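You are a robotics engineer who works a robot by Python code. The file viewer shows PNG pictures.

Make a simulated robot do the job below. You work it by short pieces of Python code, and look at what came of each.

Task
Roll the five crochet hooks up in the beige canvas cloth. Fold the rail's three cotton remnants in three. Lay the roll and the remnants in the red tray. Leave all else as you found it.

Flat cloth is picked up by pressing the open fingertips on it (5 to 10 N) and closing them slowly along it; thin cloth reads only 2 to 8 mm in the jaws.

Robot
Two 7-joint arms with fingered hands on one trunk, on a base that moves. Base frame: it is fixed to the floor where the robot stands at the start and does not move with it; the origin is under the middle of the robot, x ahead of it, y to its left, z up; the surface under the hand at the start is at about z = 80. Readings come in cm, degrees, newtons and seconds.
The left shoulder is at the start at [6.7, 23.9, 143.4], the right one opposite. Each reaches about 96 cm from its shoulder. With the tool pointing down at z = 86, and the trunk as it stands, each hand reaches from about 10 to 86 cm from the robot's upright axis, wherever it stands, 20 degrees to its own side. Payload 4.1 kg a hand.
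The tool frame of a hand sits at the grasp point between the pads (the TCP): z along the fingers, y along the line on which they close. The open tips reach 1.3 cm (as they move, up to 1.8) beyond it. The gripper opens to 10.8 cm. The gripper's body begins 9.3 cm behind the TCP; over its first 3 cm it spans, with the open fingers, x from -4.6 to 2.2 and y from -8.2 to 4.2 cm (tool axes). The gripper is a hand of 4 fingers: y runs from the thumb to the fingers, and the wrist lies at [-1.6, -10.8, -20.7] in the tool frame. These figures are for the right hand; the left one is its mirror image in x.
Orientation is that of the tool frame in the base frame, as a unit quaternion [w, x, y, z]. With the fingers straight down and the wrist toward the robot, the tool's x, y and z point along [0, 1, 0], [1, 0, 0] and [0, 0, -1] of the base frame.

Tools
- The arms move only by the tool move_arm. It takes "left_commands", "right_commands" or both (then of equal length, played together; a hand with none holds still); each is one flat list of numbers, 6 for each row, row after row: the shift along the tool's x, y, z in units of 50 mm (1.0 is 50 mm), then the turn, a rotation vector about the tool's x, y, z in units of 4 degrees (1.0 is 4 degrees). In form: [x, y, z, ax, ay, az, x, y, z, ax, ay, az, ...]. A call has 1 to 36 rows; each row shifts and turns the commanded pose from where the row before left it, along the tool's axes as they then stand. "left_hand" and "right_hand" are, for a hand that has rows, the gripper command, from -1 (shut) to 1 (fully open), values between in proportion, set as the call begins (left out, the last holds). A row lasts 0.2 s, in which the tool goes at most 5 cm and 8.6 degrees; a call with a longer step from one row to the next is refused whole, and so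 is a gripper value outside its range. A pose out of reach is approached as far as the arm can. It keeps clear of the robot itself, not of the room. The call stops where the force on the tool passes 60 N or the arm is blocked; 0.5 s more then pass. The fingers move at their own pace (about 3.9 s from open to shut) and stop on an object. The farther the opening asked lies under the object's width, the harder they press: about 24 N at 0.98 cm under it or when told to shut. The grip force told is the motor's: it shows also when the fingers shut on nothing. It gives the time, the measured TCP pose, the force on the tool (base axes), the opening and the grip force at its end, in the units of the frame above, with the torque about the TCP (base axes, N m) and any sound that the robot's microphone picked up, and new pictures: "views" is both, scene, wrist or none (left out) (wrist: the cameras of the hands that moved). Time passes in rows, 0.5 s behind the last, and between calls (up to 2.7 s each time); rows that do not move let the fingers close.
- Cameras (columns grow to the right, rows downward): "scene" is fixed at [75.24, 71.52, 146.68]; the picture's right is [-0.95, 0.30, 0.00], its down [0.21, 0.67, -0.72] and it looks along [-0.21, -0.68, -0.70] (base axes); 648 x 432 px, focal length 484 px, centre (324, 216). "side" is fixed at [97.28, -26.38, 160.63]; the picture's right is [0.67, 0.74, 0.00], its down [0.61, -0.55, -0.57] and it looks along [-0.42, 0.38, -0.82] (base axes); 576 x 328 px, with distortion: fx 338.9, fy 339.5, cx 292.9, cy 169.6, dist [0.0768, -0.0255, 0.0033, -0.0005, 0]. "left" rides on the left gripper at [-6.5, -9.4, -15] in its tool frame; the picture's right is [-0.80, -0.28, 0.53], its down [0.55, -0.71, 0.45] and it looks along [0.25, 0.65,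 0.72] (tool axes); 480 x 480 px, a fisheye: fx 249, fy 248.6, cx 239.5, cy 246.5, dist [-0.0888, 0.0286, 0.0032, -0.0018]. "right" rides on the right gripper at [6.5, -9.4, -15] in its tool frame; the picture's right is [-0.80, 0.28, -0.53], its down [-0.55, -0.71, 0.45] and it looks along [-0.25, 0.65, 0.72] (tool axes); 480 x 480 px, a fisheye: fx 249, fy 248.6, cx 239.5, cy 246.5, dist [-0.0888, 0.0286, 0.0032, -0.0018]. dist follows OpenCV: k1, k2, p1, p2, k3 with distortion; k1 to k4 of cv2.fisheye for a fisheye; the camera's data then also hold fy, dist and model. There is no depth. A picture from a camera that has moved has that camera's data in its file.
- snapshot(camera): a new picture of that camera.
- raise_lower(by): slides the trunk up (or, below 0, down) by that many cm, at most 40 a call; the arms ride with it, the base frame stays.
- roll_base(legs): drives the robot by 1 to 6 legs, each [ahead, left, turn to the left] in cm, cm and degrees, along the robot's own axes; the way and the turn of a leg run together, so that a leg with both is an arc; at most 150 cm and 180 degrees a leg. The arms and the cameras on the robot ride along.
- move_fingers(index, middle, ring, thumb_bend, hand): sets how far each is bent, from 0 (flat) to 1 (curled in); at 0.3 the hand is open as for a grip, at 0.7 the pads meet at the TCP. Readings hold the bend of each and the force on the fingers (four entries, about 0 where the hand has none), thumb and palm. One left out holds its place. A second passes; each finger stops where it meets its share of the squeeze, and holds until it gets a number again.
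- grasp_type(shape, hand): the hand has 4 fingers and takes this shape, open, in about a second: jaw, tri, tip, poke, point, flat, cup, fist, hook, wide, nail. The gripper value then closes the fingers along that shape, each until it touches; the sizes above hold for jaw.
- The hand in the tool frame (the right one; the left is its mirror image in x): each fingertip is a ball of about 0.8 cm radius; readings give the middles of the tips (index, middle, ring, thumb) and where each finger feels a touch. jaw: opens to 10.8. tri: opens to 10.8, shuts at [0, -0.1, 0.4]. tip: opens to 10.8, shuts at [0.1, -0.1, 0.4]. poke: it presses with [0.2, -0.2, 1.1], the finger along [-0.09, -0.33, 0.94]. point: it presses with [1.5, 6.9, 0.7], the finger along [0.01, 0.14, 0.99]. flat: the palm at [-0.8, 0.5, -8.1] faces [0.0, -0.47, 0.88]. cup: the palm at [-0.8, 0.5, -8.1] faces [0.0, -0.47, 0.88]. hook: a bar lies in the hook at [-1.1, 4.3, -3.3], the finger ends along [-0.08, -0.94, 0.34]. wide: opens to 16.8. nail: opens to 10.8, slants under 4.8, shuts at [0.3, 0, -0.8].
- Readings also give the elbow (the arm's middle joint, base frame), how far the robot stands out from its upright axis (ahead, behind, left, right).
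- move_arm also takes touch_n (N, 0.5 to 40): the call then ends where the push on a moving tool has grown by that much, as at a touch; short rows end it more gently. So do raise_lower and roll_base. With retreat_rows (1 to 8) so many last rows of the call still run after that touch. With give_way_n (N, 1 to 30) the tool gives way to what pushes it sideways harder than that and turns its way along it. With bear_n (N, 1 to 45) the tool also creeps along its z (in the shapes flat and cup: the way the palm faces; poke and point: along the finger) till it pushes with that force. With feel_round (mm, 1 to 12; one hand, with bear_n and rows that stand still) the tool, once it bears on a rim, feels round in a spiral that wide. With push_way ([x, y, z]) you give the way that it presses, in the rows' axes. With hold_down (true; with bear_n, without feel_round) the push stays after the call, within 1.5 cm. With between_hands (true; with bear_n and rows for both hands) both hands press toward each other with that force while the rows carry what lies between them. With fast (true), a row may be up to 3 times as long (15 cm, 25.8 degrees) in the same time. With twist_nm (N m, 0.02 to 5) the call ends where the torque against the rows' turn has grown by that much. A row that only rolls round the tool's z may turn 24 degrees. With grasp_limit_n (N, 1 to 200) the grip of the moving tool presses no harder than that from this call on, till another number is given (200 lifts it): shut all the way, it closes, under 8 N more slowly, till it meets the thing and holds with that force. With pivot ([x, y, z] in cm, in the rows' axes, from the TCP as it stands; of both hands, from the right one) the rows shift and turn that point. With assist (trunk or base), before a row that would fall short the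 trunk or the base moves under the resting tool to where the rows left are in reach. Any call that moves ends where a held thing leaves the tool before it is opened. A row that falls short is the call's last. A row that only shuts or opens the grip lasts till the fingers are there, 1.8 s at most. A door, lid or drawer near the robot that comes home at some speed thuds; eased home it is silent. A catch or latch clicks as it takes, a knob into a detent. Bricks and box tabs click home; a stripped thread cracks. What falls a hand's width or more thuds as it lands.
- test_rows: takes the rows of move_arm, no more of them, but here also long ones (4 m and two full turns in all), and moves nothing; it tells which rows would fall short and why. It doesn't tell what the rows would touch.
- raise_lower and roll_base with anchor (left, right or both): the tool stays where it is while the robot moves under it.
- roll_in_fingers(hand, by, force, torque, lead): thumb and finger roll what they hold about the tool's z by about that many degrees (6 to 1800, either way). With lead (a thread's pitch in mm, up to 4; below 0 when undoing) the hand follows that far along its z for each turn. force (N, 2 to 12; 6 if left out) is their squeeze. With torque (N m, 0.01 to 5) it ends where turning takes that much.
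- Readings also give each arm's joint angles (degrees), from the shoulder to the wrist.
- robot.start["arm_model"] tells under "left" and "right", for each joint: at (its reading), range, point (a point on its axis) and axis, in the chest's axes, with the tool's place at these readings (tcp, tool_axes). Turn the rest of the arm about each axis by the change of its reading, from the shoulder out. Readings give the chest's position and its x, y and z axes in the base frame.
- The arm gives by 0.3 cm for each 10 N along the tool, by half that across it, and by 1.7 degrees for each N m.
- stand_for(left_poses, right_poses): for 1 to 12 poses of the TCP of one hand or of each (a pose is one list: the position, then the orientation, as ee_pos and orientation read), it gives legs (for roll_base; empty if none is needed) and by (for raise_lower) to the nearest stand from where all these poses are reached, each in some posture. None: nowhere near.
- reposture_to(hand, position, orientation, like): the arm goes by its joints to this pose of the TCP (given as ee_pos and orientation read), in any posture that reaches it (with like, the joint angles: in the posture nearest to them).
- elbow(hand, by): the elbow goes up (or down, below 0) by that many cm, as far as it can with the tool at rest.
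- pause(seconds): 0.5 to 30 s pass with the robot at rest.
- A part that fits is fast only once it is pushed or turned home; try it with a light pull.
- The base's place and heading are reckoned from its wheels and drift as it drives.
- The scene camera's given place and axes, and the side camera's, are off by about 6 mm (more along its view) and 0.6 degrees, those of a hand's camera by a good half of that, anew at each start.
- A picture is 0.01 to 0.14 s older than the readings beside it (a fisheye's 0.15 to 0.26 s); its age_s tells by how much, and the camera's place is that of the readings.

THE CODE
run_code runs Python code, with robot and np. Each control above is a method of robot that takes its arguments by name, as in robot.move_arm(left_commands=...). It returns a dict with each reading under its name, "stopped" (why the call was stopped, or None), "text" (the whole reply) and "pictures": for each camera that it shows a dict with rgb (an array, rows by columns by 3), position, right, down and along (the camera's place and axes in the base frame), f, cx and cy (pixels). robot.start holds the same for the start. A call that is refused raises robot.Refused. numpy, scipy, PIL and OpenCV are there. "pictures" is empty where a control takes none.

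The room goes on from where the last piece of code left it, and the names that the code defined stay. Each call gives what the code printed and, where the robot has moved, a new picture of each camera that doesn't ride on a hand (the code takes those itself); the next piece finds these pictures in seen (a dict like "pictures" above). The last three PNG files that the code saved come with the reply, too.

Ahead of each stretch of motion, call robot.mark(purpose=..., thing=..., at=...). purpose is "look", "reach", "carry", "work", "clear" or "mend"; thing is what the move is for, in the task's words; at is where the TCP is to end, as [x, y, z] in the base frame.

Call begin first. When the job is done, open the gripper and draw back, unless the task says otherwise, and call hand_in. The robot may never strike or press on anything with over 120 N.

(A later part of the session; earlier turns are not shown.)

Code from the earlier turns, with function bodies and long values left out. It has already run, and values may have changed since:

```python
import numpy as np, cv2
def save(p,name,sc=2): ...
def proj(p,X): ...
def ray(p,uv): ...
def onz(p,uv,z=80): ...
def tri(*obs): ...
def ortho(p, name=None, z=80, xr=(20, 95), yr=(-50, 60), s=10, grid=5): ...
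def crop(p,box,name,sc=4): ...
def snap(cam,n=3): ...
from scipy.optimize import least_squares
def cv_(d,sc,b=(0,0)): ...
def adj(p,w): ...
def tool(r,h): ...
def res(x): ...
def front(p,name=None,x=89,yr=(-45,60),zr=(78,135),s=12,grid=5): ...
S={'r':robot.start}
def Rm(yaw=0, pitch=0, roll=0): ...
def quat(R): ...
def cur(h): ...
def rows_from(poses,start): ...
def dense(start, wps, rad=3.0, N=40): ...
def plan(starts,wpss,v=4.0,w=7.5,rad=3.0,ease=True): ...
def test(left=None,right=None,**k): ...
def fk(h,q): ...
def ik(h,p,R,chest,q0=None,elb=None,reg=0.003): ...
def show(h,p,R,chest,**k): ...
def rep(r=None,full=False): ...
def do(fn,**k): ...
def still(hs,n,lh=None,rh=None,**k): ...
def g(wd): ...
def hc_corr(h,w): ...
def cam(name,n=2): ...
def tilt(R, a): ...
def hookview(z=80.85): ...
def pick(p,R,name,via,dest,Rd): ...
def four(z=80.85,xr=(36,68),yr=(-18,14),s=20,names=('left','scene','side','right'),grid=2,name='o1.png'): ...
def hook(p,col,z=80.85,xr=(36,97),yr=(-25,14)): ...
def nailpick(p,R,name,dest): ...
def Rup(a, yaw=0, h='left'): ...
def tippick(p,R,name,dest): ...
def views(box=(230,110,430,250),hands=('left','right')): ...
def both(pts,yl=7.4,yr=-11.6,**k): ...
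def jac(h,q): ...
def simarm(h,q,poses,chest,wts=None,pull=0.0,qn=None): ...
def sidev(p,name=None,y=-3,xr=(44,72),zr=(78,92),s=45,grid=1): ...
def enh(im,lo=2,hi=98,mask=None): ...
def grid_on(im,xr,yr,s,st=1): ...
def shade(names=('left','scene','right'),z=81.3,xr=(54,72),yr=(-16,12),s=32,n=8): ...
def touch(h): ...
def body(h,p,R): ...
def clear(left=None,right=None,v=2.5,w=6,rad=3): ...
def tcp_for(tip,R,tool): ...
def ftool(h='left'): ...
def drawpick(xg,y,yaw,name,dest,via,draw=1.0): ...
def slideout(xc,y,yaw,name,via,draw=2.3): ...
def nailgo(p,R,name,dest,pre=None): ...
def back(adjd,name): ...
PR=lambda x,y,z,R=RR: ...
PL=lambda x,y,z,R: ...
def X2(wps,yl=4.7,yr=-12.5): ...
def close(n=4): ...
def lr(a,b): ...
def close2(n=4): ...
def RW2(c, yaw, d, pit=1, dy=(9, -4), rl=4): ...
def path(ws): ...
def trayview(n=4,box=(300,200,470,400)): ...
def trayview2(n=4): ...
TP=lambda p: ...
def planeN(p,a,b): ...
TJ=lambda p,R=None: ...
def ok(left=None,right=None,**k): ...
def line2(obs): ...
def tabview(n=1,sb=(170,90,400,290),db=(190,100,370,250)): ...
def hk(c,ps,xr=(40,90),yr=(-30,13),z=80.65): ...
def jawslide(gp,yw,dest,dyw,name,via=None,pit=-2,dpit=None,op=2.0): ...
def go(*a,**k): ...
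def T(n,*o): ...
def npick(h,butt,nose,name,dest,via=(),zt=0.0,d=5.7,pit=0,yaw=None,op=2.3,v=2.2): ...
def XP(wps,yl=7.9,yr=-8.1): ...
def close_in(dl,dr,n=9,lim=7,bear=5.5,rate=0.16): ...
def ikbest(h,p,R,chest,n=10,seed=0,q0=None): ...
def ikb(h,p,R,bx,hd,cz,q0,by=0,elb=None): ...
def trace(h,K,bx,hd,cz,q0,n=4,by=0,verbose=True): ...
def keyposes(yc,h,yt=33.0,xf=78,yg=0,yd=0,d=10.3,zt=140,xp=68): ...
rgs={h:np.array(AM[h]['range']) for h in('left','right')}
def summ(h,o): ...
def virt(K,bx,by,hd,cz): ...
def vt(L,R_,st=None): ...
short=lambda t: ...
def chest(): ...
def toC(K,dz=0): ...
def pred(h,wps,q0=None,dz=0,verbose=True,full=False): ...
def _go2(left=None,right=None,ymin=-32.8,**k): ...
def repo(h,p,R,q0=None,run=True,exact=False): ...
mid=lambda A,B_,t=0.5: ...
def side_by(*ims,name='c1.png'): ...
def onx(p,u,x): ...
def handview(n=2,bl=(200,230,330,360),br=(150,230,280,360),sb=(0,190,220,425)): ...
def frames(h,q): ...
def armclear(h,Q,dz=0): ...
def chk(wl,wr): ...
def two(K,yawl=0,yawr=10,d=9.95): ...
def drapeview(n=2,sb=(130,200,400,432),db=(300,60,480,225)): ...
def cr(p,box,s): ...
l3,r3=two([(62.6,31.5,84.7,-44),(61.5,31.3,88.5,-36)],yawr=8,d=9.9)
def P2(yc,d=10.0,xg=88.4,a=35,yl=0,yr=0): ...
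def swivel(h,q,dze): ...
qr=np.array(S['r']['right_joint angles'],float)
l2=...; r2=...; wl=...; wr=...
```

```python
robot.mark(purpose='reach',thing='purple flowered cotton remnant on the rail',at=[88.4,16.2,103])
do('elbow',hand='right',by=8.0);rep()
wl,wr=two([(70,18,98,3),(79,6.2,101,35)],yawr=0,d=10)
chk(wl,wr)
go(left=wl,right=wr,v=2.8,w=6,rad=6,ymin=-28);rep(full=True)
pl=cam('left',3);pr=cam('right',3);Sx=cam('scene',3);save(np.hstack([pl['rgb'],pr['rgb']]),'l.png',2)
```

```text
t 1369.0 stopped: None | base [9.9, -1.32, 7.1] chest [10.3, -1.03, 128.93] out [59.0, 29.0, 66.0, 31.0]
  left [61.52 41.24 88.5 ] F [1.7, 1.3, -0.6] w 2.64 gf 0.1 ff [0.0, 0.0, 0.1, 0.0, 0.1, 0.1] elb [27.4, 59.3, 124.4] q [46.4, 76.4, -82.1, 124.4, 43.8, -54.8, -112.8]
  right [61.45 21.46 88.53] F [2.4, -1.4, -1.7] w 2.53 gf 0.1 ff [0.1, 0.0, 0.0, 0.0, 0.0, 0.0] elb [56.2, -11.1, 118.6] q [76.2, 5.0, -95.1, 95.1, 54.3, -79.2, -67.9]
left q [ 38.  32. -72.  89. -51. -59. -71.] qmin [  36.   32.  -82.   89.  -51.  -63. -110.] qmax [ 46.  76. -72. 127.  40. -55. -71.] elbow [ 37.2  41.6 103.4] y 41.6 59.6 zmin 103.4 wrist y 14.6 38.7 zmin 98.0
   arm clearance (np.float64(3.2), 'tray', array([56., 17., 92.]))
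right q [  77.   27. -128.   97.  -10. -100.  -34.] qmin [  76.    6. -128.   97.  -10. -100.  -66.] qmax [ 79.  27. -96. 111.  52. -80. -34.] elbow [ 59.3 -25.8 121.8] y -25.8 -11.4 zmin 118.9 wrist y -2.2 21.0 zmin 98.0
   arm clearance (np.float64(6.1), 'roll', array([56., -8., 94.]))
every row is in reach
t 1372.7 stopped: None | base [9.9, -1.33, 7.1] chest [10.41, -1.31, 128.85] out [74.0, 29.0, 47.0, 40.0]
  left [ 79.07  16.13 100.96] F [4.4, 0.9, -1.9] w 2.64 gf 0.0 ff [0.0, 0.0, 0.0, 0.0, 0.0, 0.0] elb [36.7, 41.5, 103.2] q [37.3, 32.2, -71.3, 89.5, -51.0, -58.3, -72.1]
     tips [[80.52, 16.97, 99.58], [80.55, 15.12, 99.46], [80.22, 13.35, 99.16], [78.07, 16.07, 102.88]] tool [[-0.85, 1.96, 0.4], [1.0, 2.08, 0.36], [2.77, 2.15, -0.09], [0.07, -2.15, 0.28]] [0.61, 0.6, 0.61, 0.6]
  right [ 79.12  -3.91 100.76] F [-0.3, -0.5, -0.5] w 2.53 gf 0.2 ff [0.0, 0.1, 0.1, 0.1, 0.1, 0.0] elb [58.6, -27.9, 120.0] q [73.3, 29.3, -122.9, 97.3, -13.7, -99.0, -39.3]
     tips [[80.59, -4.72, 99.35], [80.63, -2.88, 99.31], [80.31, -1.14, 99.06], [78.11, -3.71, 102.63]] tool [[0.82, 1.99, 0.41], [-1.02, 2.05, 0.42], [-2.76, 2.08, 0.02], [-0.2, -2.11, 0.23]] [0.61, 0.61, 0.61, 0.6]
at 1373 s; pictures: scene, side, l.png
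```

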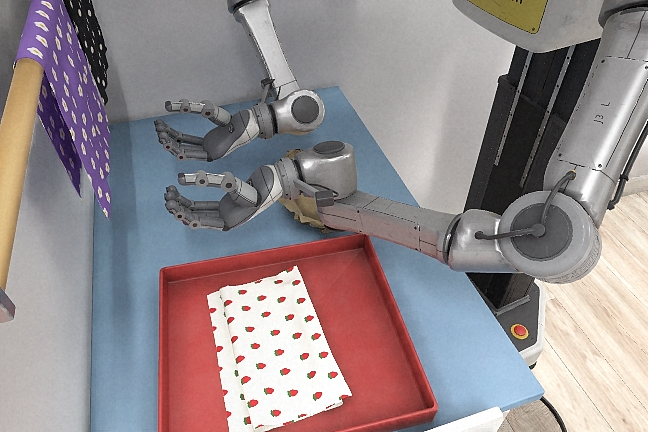

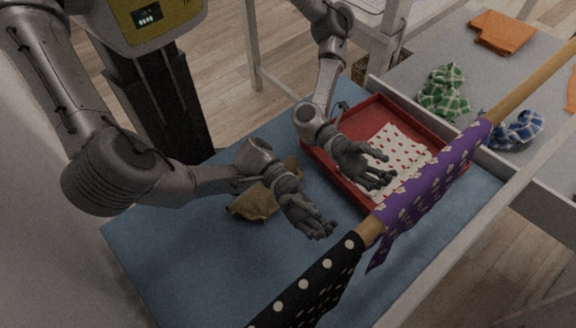

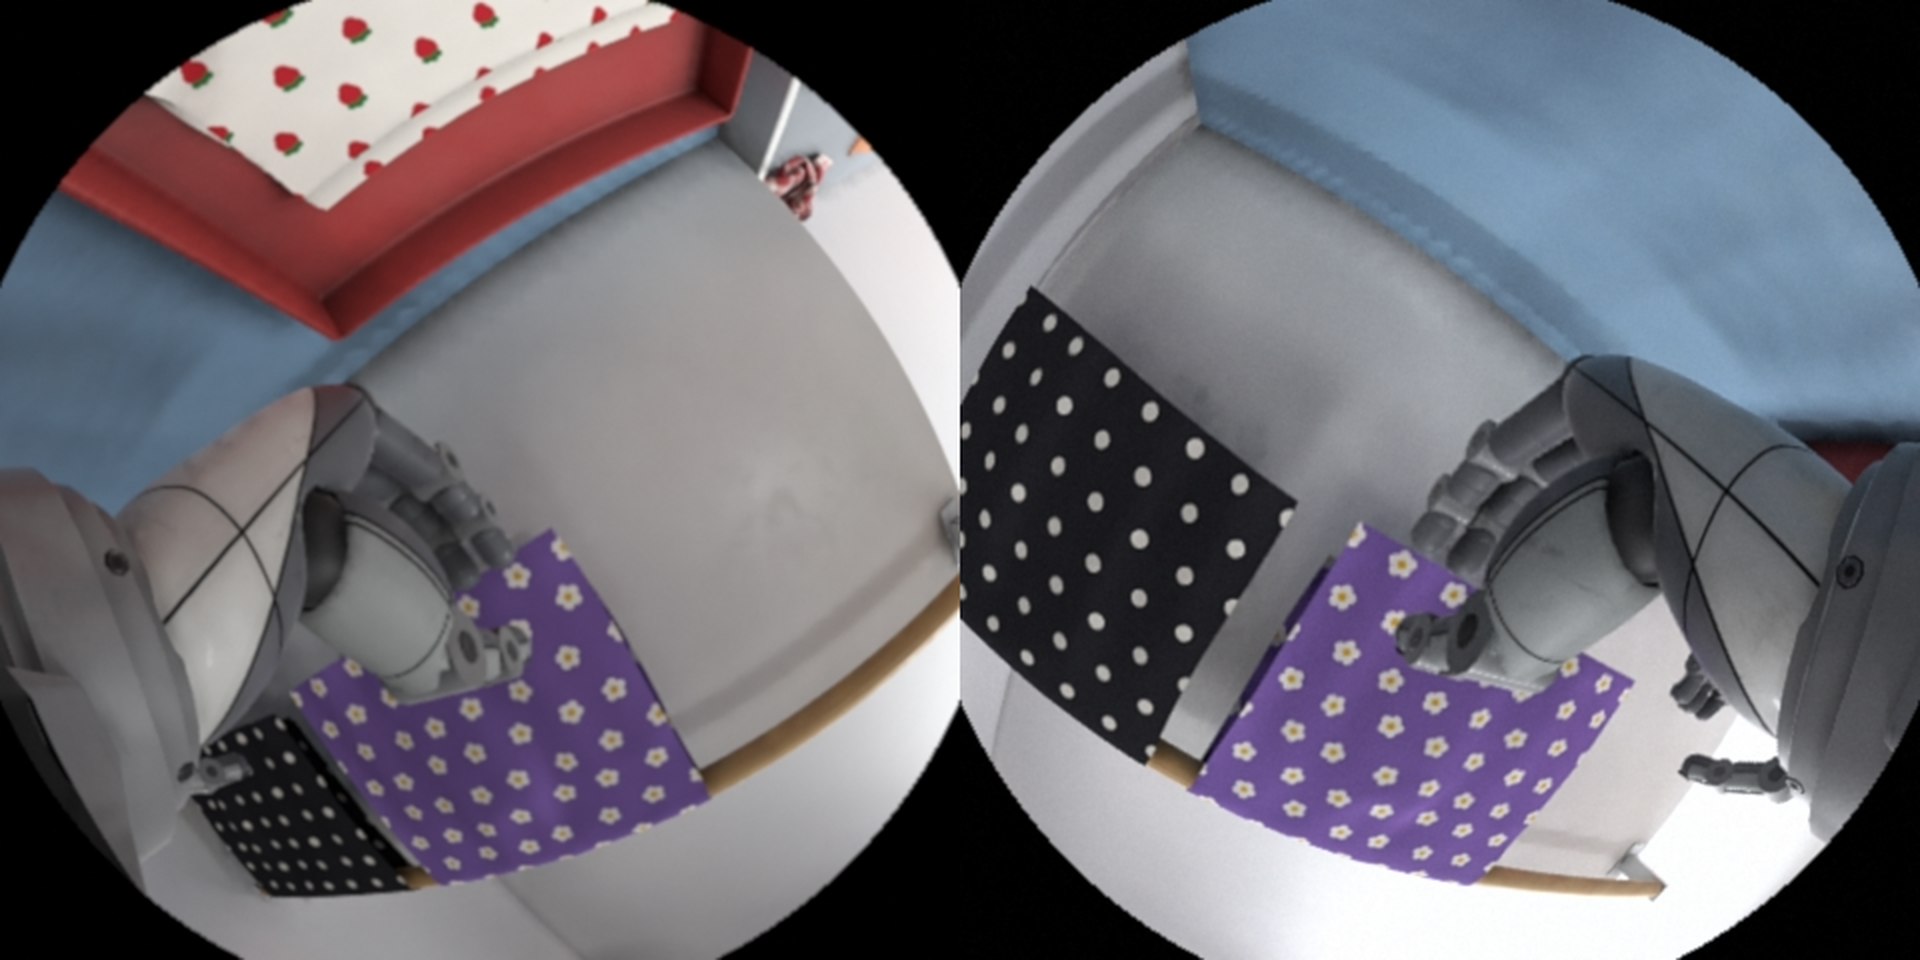

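```python
print('purple L',tri((pl,(276.5,264)),(pr,(336.5,340.5))),tri((pl,(276.5,264)),(Sx,(108,219))))
print('purple R',tri((pl,(144.5,346.5)),(pr,(200.5,260.5))))
print('flower L',tri((pl,(258.5,287.5)),(pr,(321.5,341))),'flower R',tri((pl,(159,344)),(pr,(221,281.5))))
print('back R',onx(pr,(185,277.5),91.6).round(1),'back L',onx(Sx,(79.5,197),91.6).round(1))
print('black L',onx(pr,(168.5,250),88.8).round(1),tri((pl,(143.5,356.5)),(pr,(168.5,250))),'black R',onx(pr,(35,143),88.8).round(1))
side_by(cr(pl,(125,320,195,390),8),cr(pr,(160,235,240,315),7),cr(Sx,(30,100,130,230),5),name='d1.png')
```

```text
purple L (array([ 89.48,  17.99, 100.03]), [0.1, 0.1]) (array([ 88.82,  18.1 , 100.13]), [0.01, 0.01])
purple R (array([ 88.97,  -6.46, 100.46]), [0.21, 0.21])
flower L (array([ 89.08,  14.74, 101.22]), [0.12, 0.12]) flower R (array([ 88.9 ,  -3.18, 101.18]), [0.19, 0.19])
back R [ 91.6  -6.5 103.1] back L [ 91.6  15.7 102.9]
black L [ 88.8 -10.1 101.2] (array([ 90.75, -10.04, 101.77]), [0.44, 0.44]) black R [ 88.8 -34.2 100.6]
at 1373 s; pictures: t.png, d1.png
```

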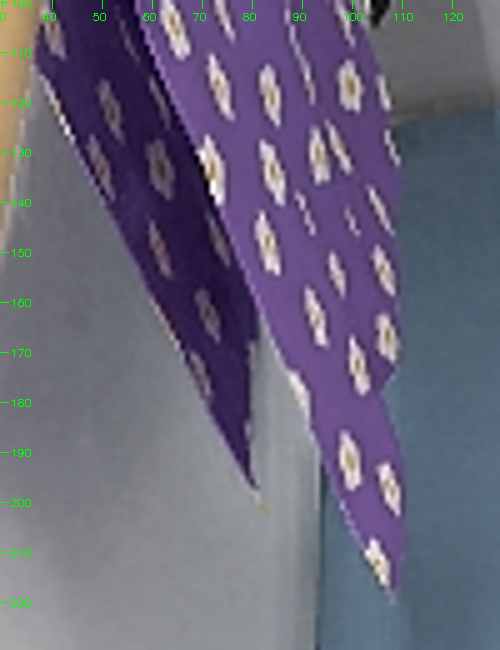

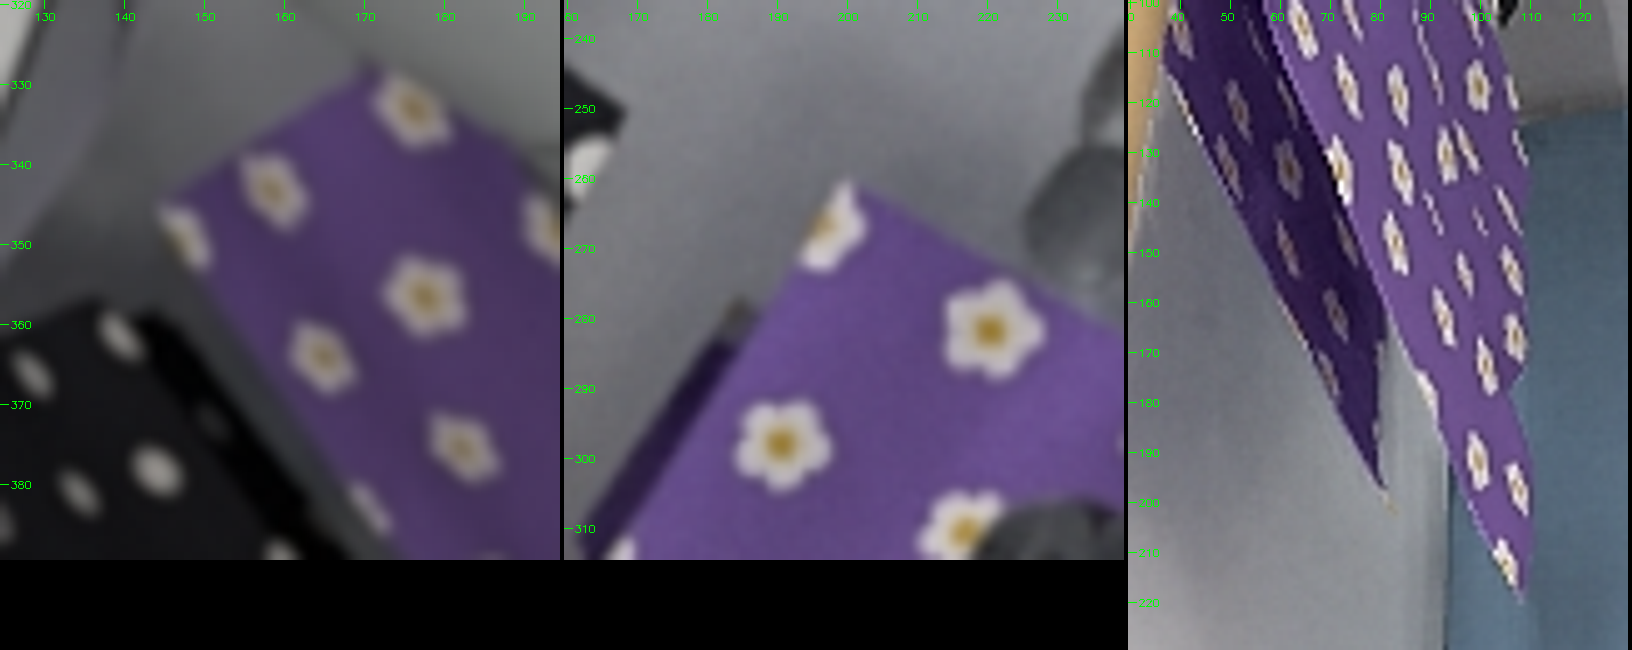

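```python
wl,wr=two([(86.3,5.8,100.15,35),(88.7,5.8,100.15,35),(88.7,5.8,102.4,35)],yawr=0,d=10)
chk(wl,wr)
go(left=wl,right=wr,v=2.0,w=4,rad=0.7,ymin=-29.5);rep(full=True)
pl,pr,Sx=handview(sb=(0,60,220,260))
```

```text
left q [ 46.  26. -70.  71. -49. -49. -66.] qmin [ 38.  26. -71.  69. -52. -57. -71.] qmax [ 46.  31. -70.  87. -49. -48. -64.] elbow [ 42.4  37.3 105.8] y 36.9 41.1 zmin 103.4 wrist y 14.2 14.5 zmin 97.1
   arm clearance (np.float64(2.7), 'tray', array([64., 17., 91.]))
right q [  76.   29. -122.   83.  -11.  -83.  -37.] qmin [  74.   28. -123.   81.  -13.  -97.  -39.] qmax [  76.   29. -122.   95.  -11.  -83.  -36.] elbow [ 59.4 -26.9 121.9] y -27.7 -26.6 zmin 120.0 wrist y -2.6 -2.3 zmin 97.2
   arm clearance (np.float64(5.1), 'roll', array([64., -8., 93.]))
every row is in reach
t 1375.2 stopped: None | base [9.9, -1.33, 7.1] chest [10.49, -1.32, 128.86] out [83.0, 29.0, 42.0, 40.0]
  left [ 88.64  15.86 102.36] F [4.0, 3.3, -3.7] w 2.64 gf 0.0 ff [0.0, 0.1, 0.0, 0.1, 0.1, 0.0] elb [41.9, 37.5, 105.7] q [45.6, 26.5, -69.2, 72.3, -48.6, -49.0, -67.9]
     tips [[90.09, 16.72, 100.99], [90.12, 14.87, 100.85], [89.79, 13.11, 100.52], [87.64, 15.77, 104.28]] tool [[-0.85, 1.96, 0.4], [1.0, 2.08, 0.36], [2.77, 2.15, -0.09], [0.07, -2.15, 0.28]] [0.61, 0.6, 0.61, 0.6]
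  right [ 88.65  -4.16 102.4 ] F [-0.7, -0.5, 0.5] w 2.53 gf 0.1 ff [0.0, 0.0, 0.0, 0.1, 0.1, 0.0] elb [59.1, -27.1, 121.9] q [76.2, 29.3, -121.8, 83.2, -11.5, -84.1, -37.7]
     tips [[90.13, -4.98, 101.01], [90.18, -3.14, 100.97], [89.87, -1.4, 100.71], [87.62, -3.96, 104.26]] tool [[0.82, 1.99, 0.41], [-1.02, 2.05, 0.42], [-2.76, 2.08, 0.02], [-0.2, -2.11, 0.23]] [0.61, 0.61, 0.61, 0.6]
at 1375 s; pictures: scene, side, c1.png, c2.png, l.png
```

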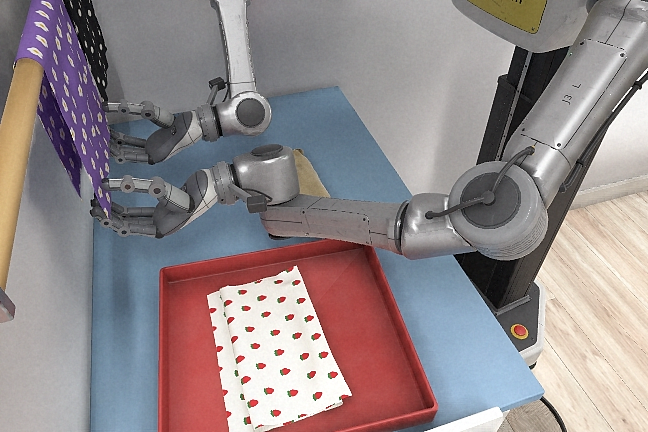

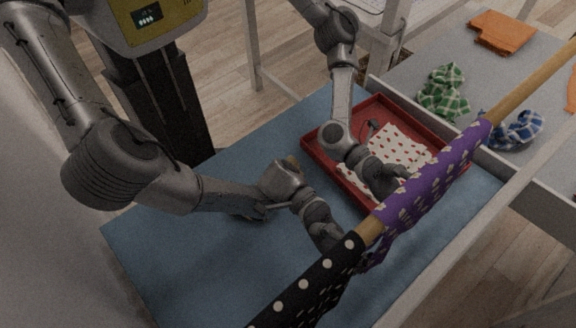

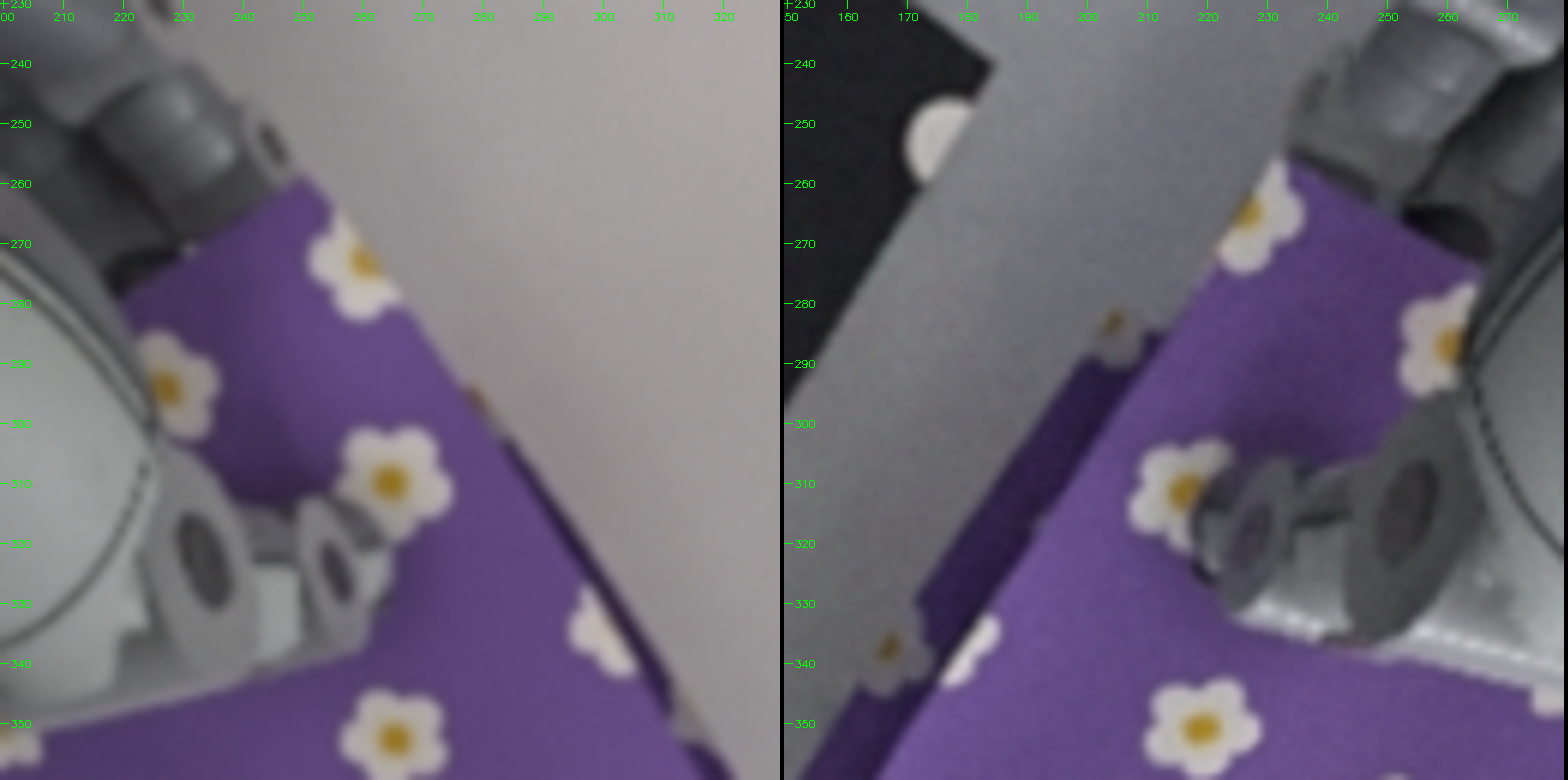

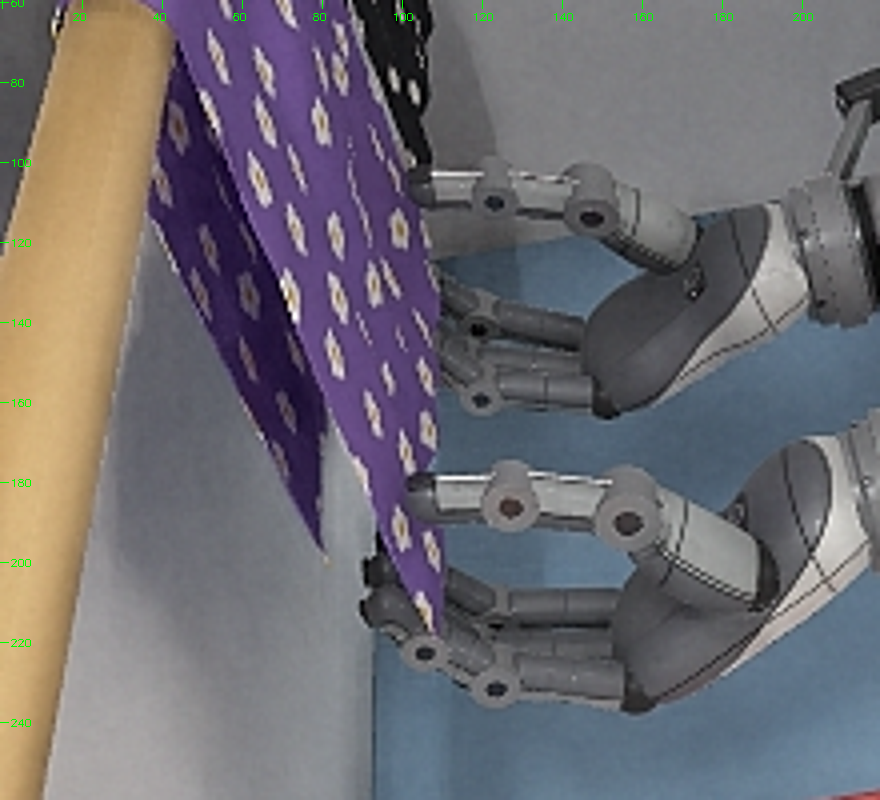

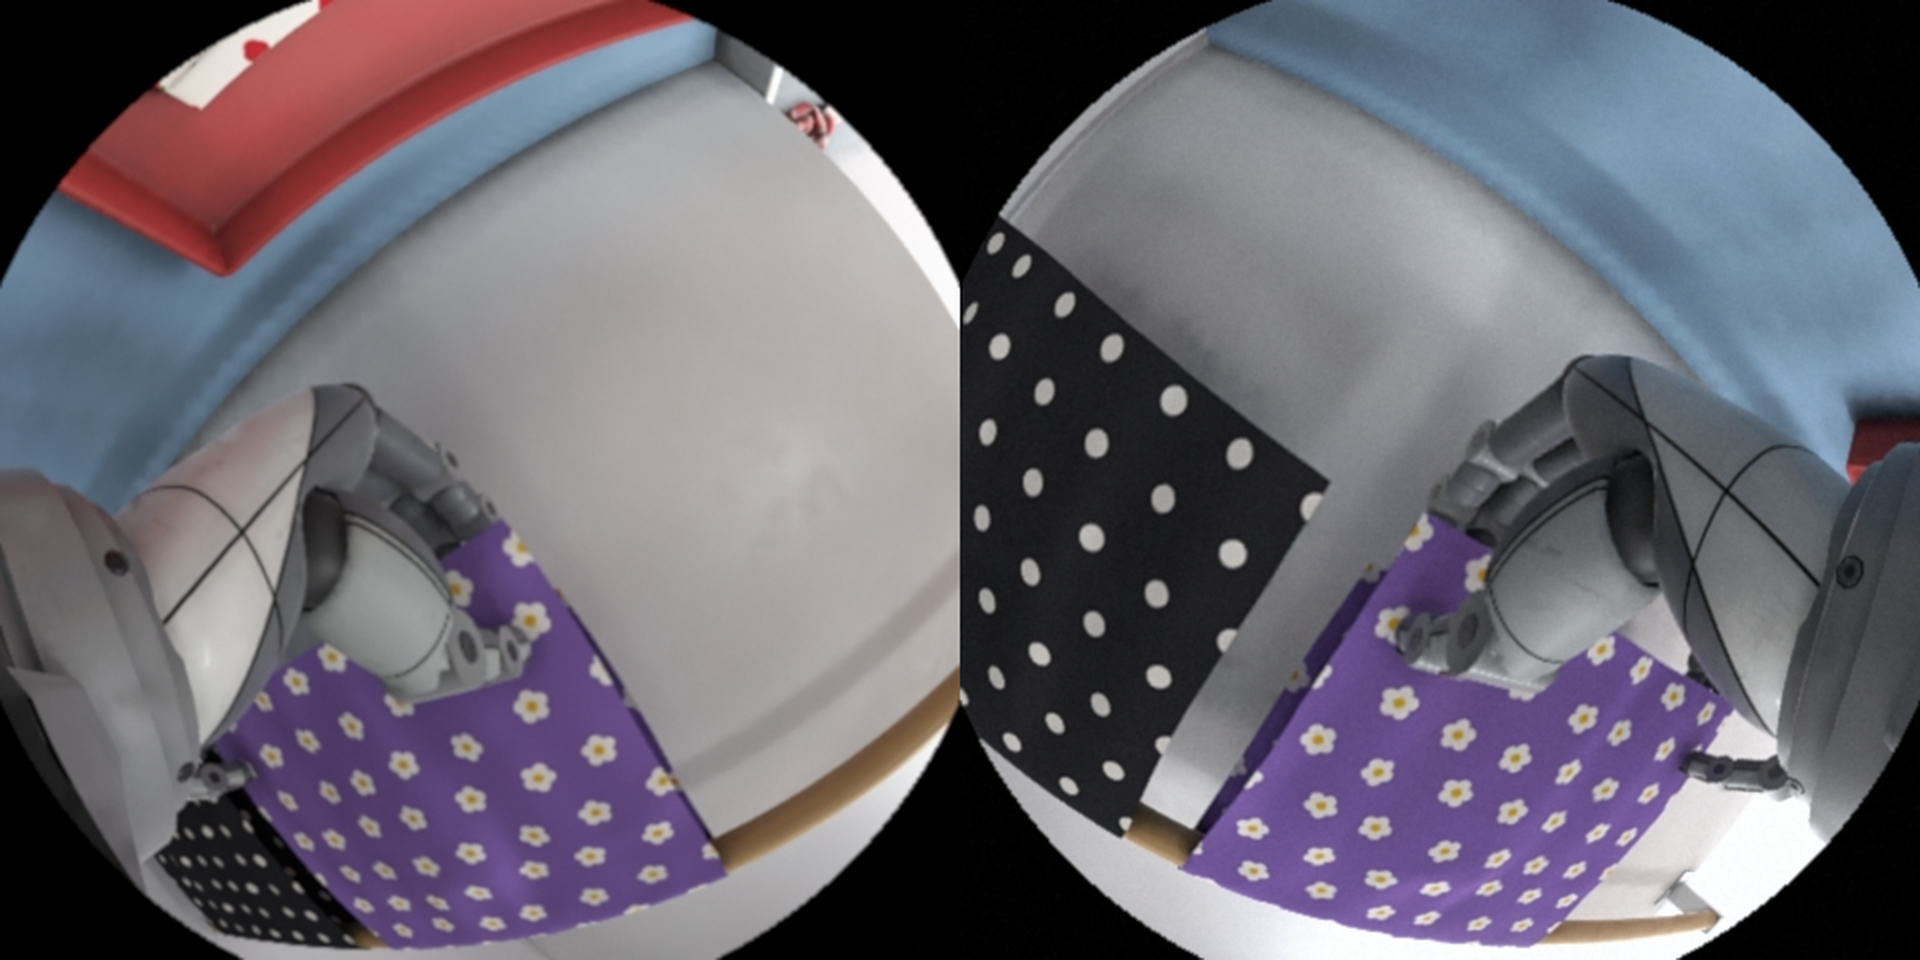

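```python
still(['left','right'],7,lh=-1,rh=-1,grasp_limit_n=12);rep()
robot.mark(purpose='carry',thing='purple flowered cotton remnant',at=[82,42.6,124.5])
wl,wr=two([(83,6.6,104.3,34),(78.5,9.0,112,34)],yawr=0,d=9.95)
l2,r2=two([(76,13,126,33),(74.5,18,141,30),(73.5,22,155,26)],yawr=0,d=9.95)
chk(wl+l2,wr+r2)
go(left=wl,right=wr,v=1.8,w=4,rad=3,ymin=-30.5);rep(full=True)
pl=cam('left',1);pr=cam('right',1);save(np.hstack([pl['rgb'],pr['rgb']]),'l.png',2)
chk(l2,r2)
```

```text
t 1378.7 stopped: None | base [9.9, -1.32, 7.1] chest [10.48, -1.33, 128.86] out [82.0, 29.0, 42.0, 40.0]
  left [ 88.63  15.84 102.36] F [3.9, 3.0, -3.9] w 0.0 gf 11.9 ff [0.0, 0.1, 0.0, 0.0, 0.1, 0.1] elb [41.9, 37.5, 105.7] q [45.6, 26.5, -69.2, 72.3, -48.6, -49.0, -67.9]
  right [ 88.64  -4.16 102.4 ] F [-0.7, -0.4, 0.5] w 0.0 gf 12.0 ff [0.0, 0.1, 0.0, 0.1, 0.1, 0.0] elb [59.1, -27.1, 121.9] q [76.2, 29.3, -121.8, 83.2, -11.5, -84.1, -37.7]
left q [  79.   73.  -40.  126.   44.  -75. -114.] qmin [  41.   28.  -69.   76.  -48.  -75. -114.] qmax [ 79.  73. -40. 133.  44. -50. -70.] elbow [ 35.5  55.5 137.6] y 38.4 55.6 zmin 105.2 wrist y 14.4 30.3 zmin 100.0
   arm clearance (np.float64(5.4), 'tray', array([64., 17., 94.]))
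right q [ 119.   32.  -77.  106.   44. -103.  -80.] qmin [  76.   30. -122.   86.  -11. -107.  -80.] qmax [119.  35. -77. 122.  44. -86. -38.] elbow [ 54.5 -20.1 152. ] y -28.0 -20.1 zmin 122.1 wrist y -2.4 13.7 zmin 100.0
   arm clearance (np.float64(4.9), 'wall', array([ 59., -30., 122.]))
every row is in reach
t 1382.0 stopped: None | base [9.9, -1.32, 7.1] chest [10.42, -1.29, 128.87] out [72.0, 29.0, 50.0, 40.0]
  left [ 78.45  19.02 112.02] F [2.3, 1.5, -2.1] w 0.0 gf 12.3 ff [0.0, 0.0, 0.0, 0.1, 0.1, 0.0] elb [37.6, 45.9, 107.9] q [41.5, 40.5, -66.9, 107.2, -36.3, -63.2, -85.6]
     tips [[78.87, 19.93, 112.1], [78.89, 18.09, 112.21], [78.44, 16.18, 112.03], [78.29, 19.14, 112.9]] tool [[-0.91, 0.17, 0.39], [0.93, 0.09, 0.47], [2.84, -0.01, 0.0], [-0.12, -0.82, 0.36]] [0.7, 0.71, 0.72, 0.7]
  right [ 78.46  -0.97 112.06] F [1.1, 0.0, -1.0] w 0.0 gf 11.9 ff [0.0, 0.1, 0.0, 0.0, 0.0, 0.0] elb [59.9, -27.7, 127.3] q [83.0, 32.8, -116.6, 110.5, -6.2, -103.1, -47.1]
     tips [[78.91, -1.79, 112.12], [78.91, -0.05, 112.26], [78.58, 1.67, 112.04], [78.36, -1.1, 112.91]] tool [[0.82, 0.2, 0.41], [-0.92, 0.08, 0.48], [-2.64, 0.08, 0.07], [0.13, -0.76, 0.4]] [0.7, 0.71, 0.71, 0.7]
left q [  80.   73.  -41.  126.   44.  -74. -113.] qmin [  42.   41.  -66.  109.  -35.  -74. -113.] qmax [ 80.  73. -41. 133.  44. -64. -87.] elbow [ 35.4  55.5 137.8] y 46.5 55.7 zmin 108.4 wrist y 17.7 30.3 zmin 110.6
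   arm clearance (np.float64(13.4), 'divider', array([ 36.,  46., 106.]))
right q [ 119.   33.  -78.  107.   44. -102.  -80.] qmin [  84.   33. -116.  107.   -5. -107.  -80.] qmax [ 119.   35.  -78.  122.   44. -102.  -48.] elbow [ 54.4 -20.1 152.1] y -27.5 -20.1 zmin 127.9 wrist y 1.1 13.7 zmin 110.8
   arm clearance (np.float64(5.5), 'wall', array([ 60., -30., 126.]))
every row is in reach
at 1382 s; pictures: scene, side, l.png
```

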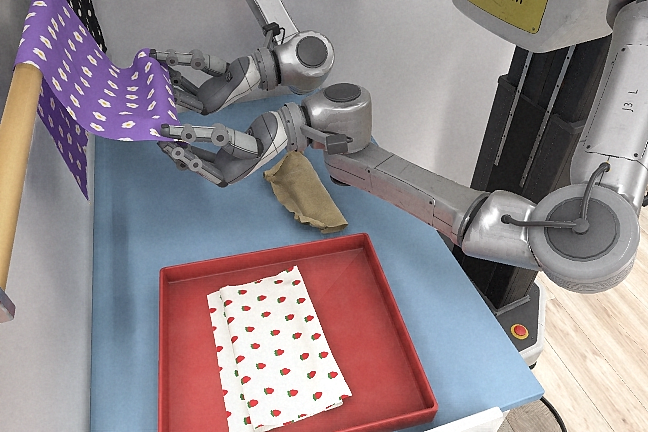

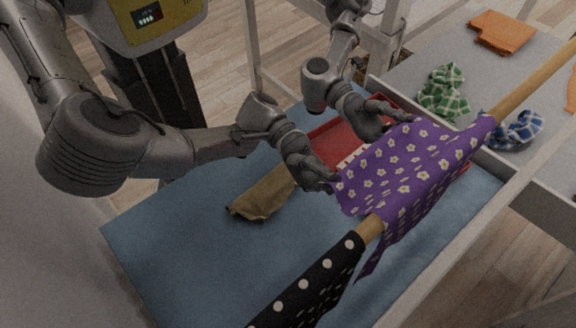

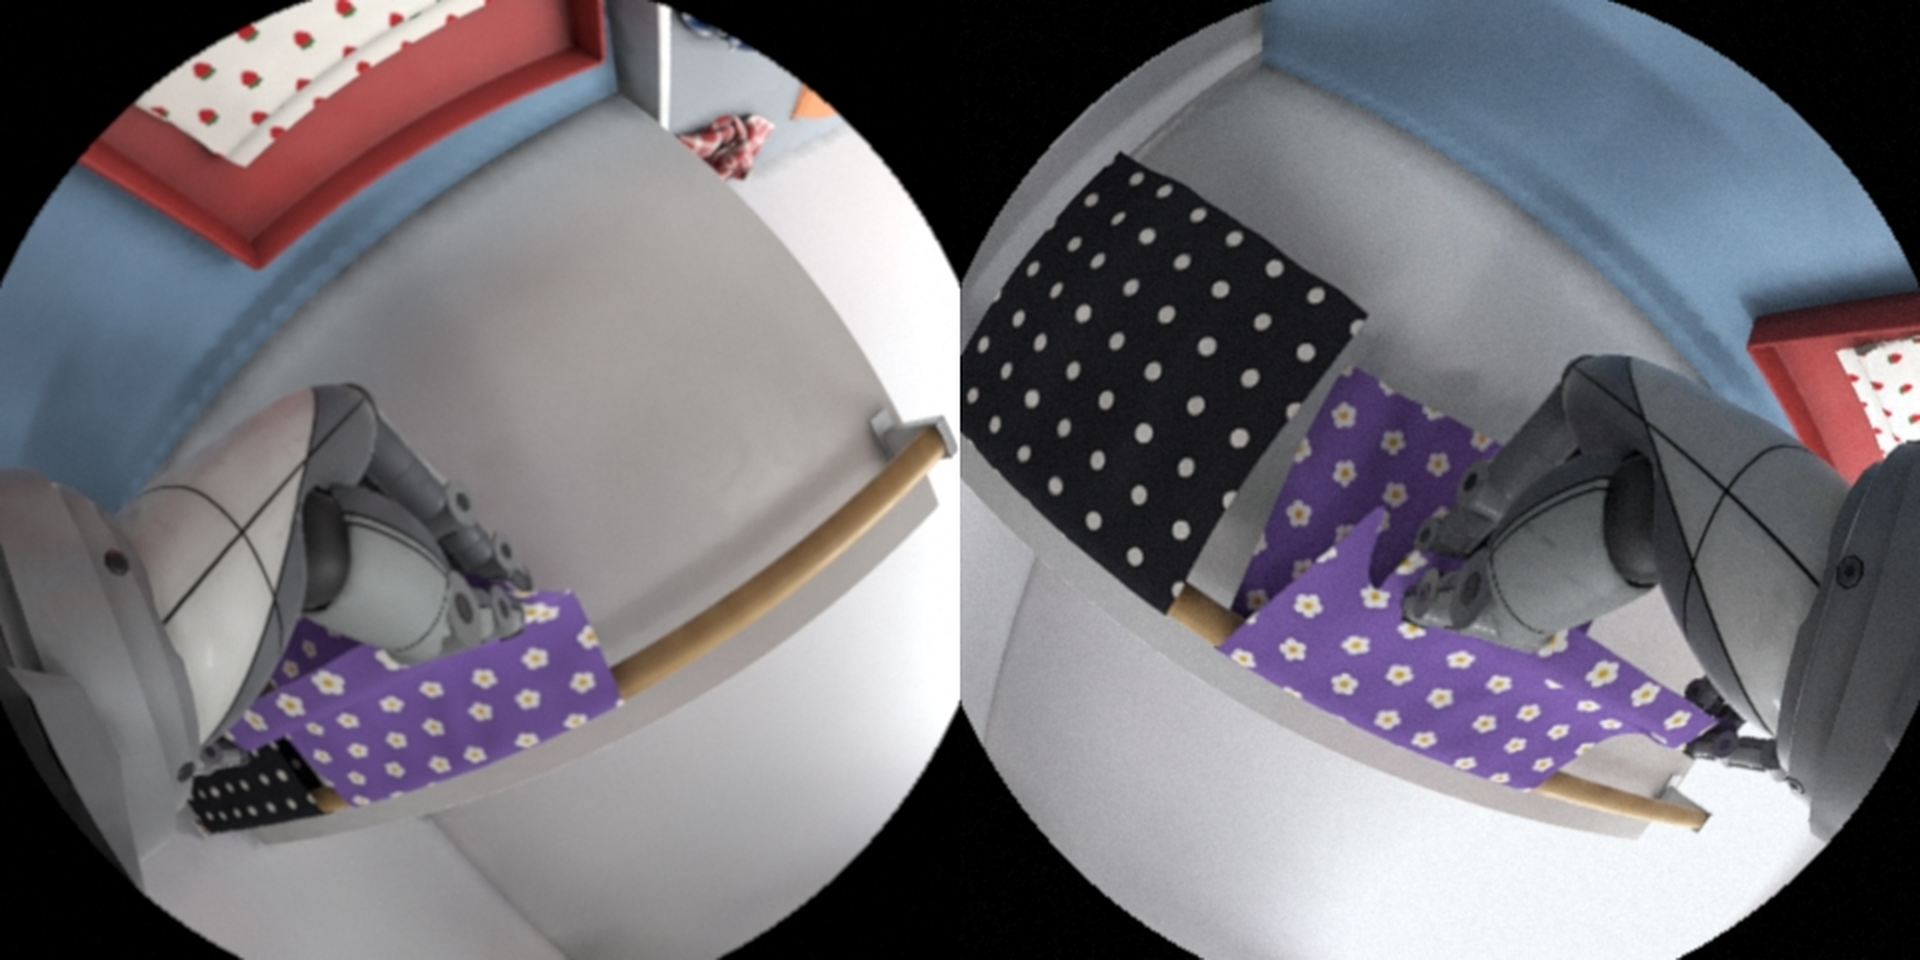

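```python
l3,r3=two([(77,29,146,20),(81,32.5,134,13),(82.3,32.6,127,10)],yawr=6,d=9.95)
chk(l2+l3,r2+r3)
go(left=l2,right=r2,v=2.6,w=4,rad=6,ymin=-30.5);rep()
Sx=cam('scene',1);crop(Sx,(0,0,400,300),'d1.png',2)
assert S['r']['left_grip_force']>9 and S['r']['right_grip_force']>9
```

```text
left q [  53.   73.  -48.  114.   36.  -52. -119.] qmin [  42.   41.  -66.  109.  -35.  -74. -120.] qmax [ 77.  79. -41. 133.  44. -52. -87.] elbow [ 31.5  58.2 126.9] y 46.5 58.6 zmin 108.4 wrist y 17.8 40.9 zmin 110.6
   arm clearance (np.float64(13.4), 'divider', array([ 36.,  46., 106.]))
right q [101.  15. -89.  88.  37. -84. -75.] qmin [  84.   15. -116.   88.   -5. -107.  -79.] qmax [118.  35. -78. 122.  43. -84. -48.] elbow [ 58.4 -12.1 137.1] y -27.5 -12.1 zmin 127.9 wrist y 1.0 21.9 zmin 110.8
   arm clearance (np.float64(5.5), 'wall', array([ 60., -30., 126.]))
every row is in reach
t 1387.0 stopped: None | base [9.9, -1.32, 7.1] chest [10.36, -1.17, 128.97] out [69.0, 29.0, 61.0, 32.0]
  left [ 73.44  32.02 154.87] F [2.2, 1.3, -2.4] w 0.0 gf 12.1 ff [0.1, 0.0, 0.1, 0.0, 0.1, 0.0] elb [34.5, 55.7, 138.6] q [80.5, 74.5, -42.4, 126.7, 44.1, -73.6, -111.9]
  right [ 73.58  11.91 155.06] F [-0.2, 0.1, -2.1] w 0.0 gf 11.9 ff [0.0, 0.1, 0.1, 0.1, 0.0, 0.0] elb [54.1, -20.7, 152.5] q [119.2, 33.3, -77.7, 107.5, 44.1, -102.2, -79.3]
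at 1387 s; pictures: scene, side, d1.png
```

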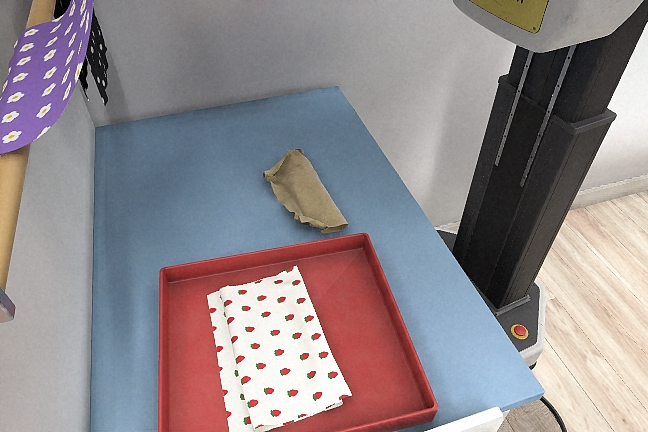

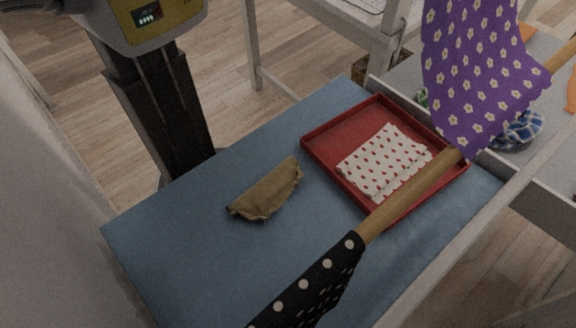

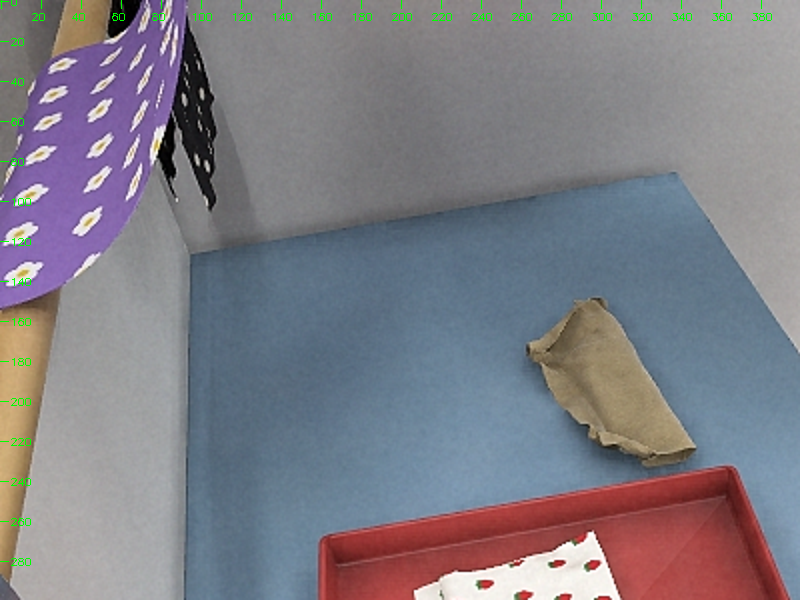

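```python
wl,wr=two([(71,26,159,25)],yawr=2,d=9.95)
go(left=wl,right=wr,v=1.8,w=4,ymin=-30.5)
Sx=cam('scene',1);crop(Sx,(0,0,400,300),'d1.png',2);rep()
```

```text
t 1388.7 stopped: None | base [9.9, -1.33, 7.1] chest [10.35, -1.15, 128.97] out [67.0, 29.0, 63.0, 30.0]
  left [ 71.03  35.82 159.09] F [3.7, 2.1, -0.4] w 0.0 gf 11.4 ff [0.1, 0.0, 0.1, 0.0, 0.1, 0.0] elb [30.8, 56.9, 140.8] q [83.0, 80.8, -38.6, 124.5, 54.4, -71.7, -117.9]
  right [ 71.03  16.03 158.91] F [1.8, 0.3, 1.0] w 0.0 gf 12.0 ff [0.1, 0.1, 0.1, 0.0, 0.0, 0.1] elb [52.1, -16.9, 154.7] q [124.1, 28.4, -74.8, 100.6, 48.6, -102.2, -82.8]
at 1389 s; pictures: scene, side, d1.png
```

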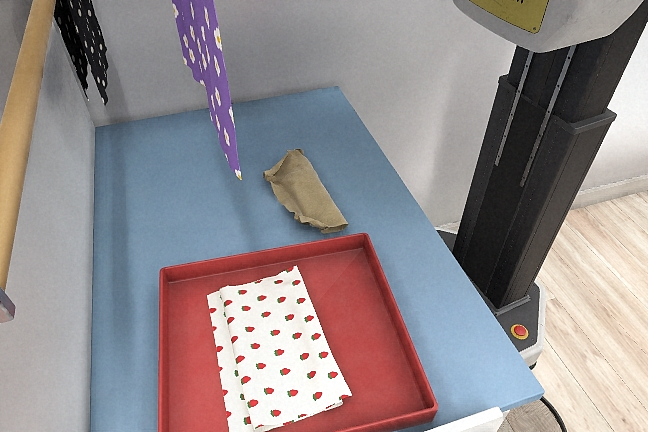

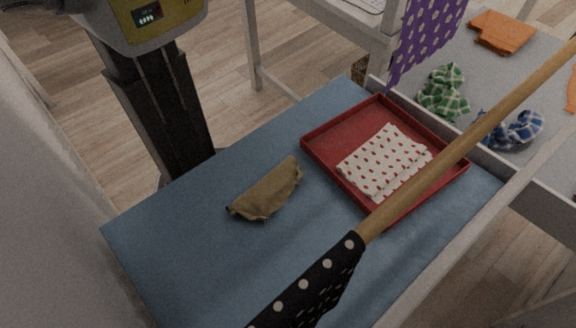

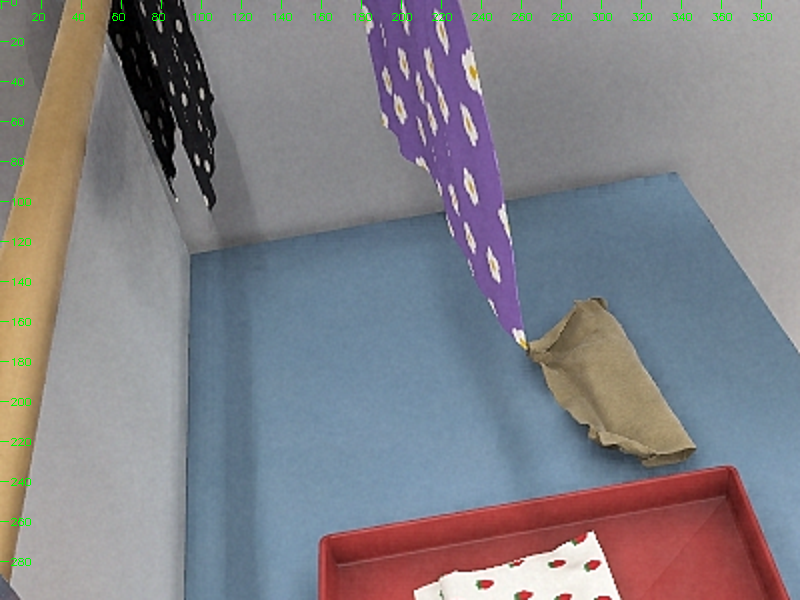

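```python
robot.mark(purpose='work',thing='purple flowered cotton remnant, folded in three in the red tray',at=[67,41.5,86])
wl,wr=two([(77.5,30.5,146,19),(82,32,134,13),(82.5,32,124.6,10)],yawr=8,d=9.9)
chk(wl,wr)
go(left=wl,right=wr,v=2.3,w=4,rad=6,hold=3);rep()
pl=cam('left',1);pr=cam('right',1);Sx=cam('scene',1)
side_by(cr(pl,(85,90,200,205),7),cr(pr,(280,80,395,200),7),cr(Sx,(150,260,230,432),4),name='d1.png')
```

```text
left q [  52.   72.  -50.  114.   32.  -51. -117.] qmin [  52.   72.  -50.  114.   32.  -71. -119.] qmax [  82.   81.  -39.  125.   54.  -51. -117.] elbow [ 31.7  58.1 125.8] y 57.4 58.6 zmin 125.8 wrist y 34.5 40.3 zmin 131.7
   arm clearance (np.float64(30.6), 'divider', array([ 32.,  58., 123.]))
right q [ 98.  17. -90.  90.  34. -82. -74.] qmin [  98.   17.  -90.   90.   34. -101.  -82.] qmax [123.  28. -75. 101.  48. -82. -74.] elbow [ 58.9 -13.3 135.7] y -16.5 -13.3 zmin 135.7 wrist y 17.0 20.6 zmin 131.7
   arm clearance (np.float64(18.1), 'wall', array([ 53., -16., 154.]))
every row is in reach
t 1394.5 stopped: None | base [9.9, -1.32, 7.1] chest [10.42, -1.07, 128.86] out [79.0, 29.0, 64.0, 30.0]
  left [ 82.31  42.08 124.53] F [1.9, 0.6, -0.1] w 0.0 gf 12.1 ff [0.0, 0.0, 0.1, 0.1, 0.0, 0.0] elb [31.2, 58.1, 126.1] q [51.8, 72.5, -49.5, 115.2, 31.8, -51.9, -116.5]
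  right [ 82.46  22.25 124.64] F [-0.4, -0.5, 0.3] w 0.0 gf 12.1 ff [0.0, 0.0, 0.1, 0.0, 0.0, 0.0] elb [58.8, -13.5, 135.8] q [98.6, 16.7, -89.9, 90.9, 34.0, -82.8, -73.9]
at 1395 s; pictures: scene, side, t.png, d1.png
```

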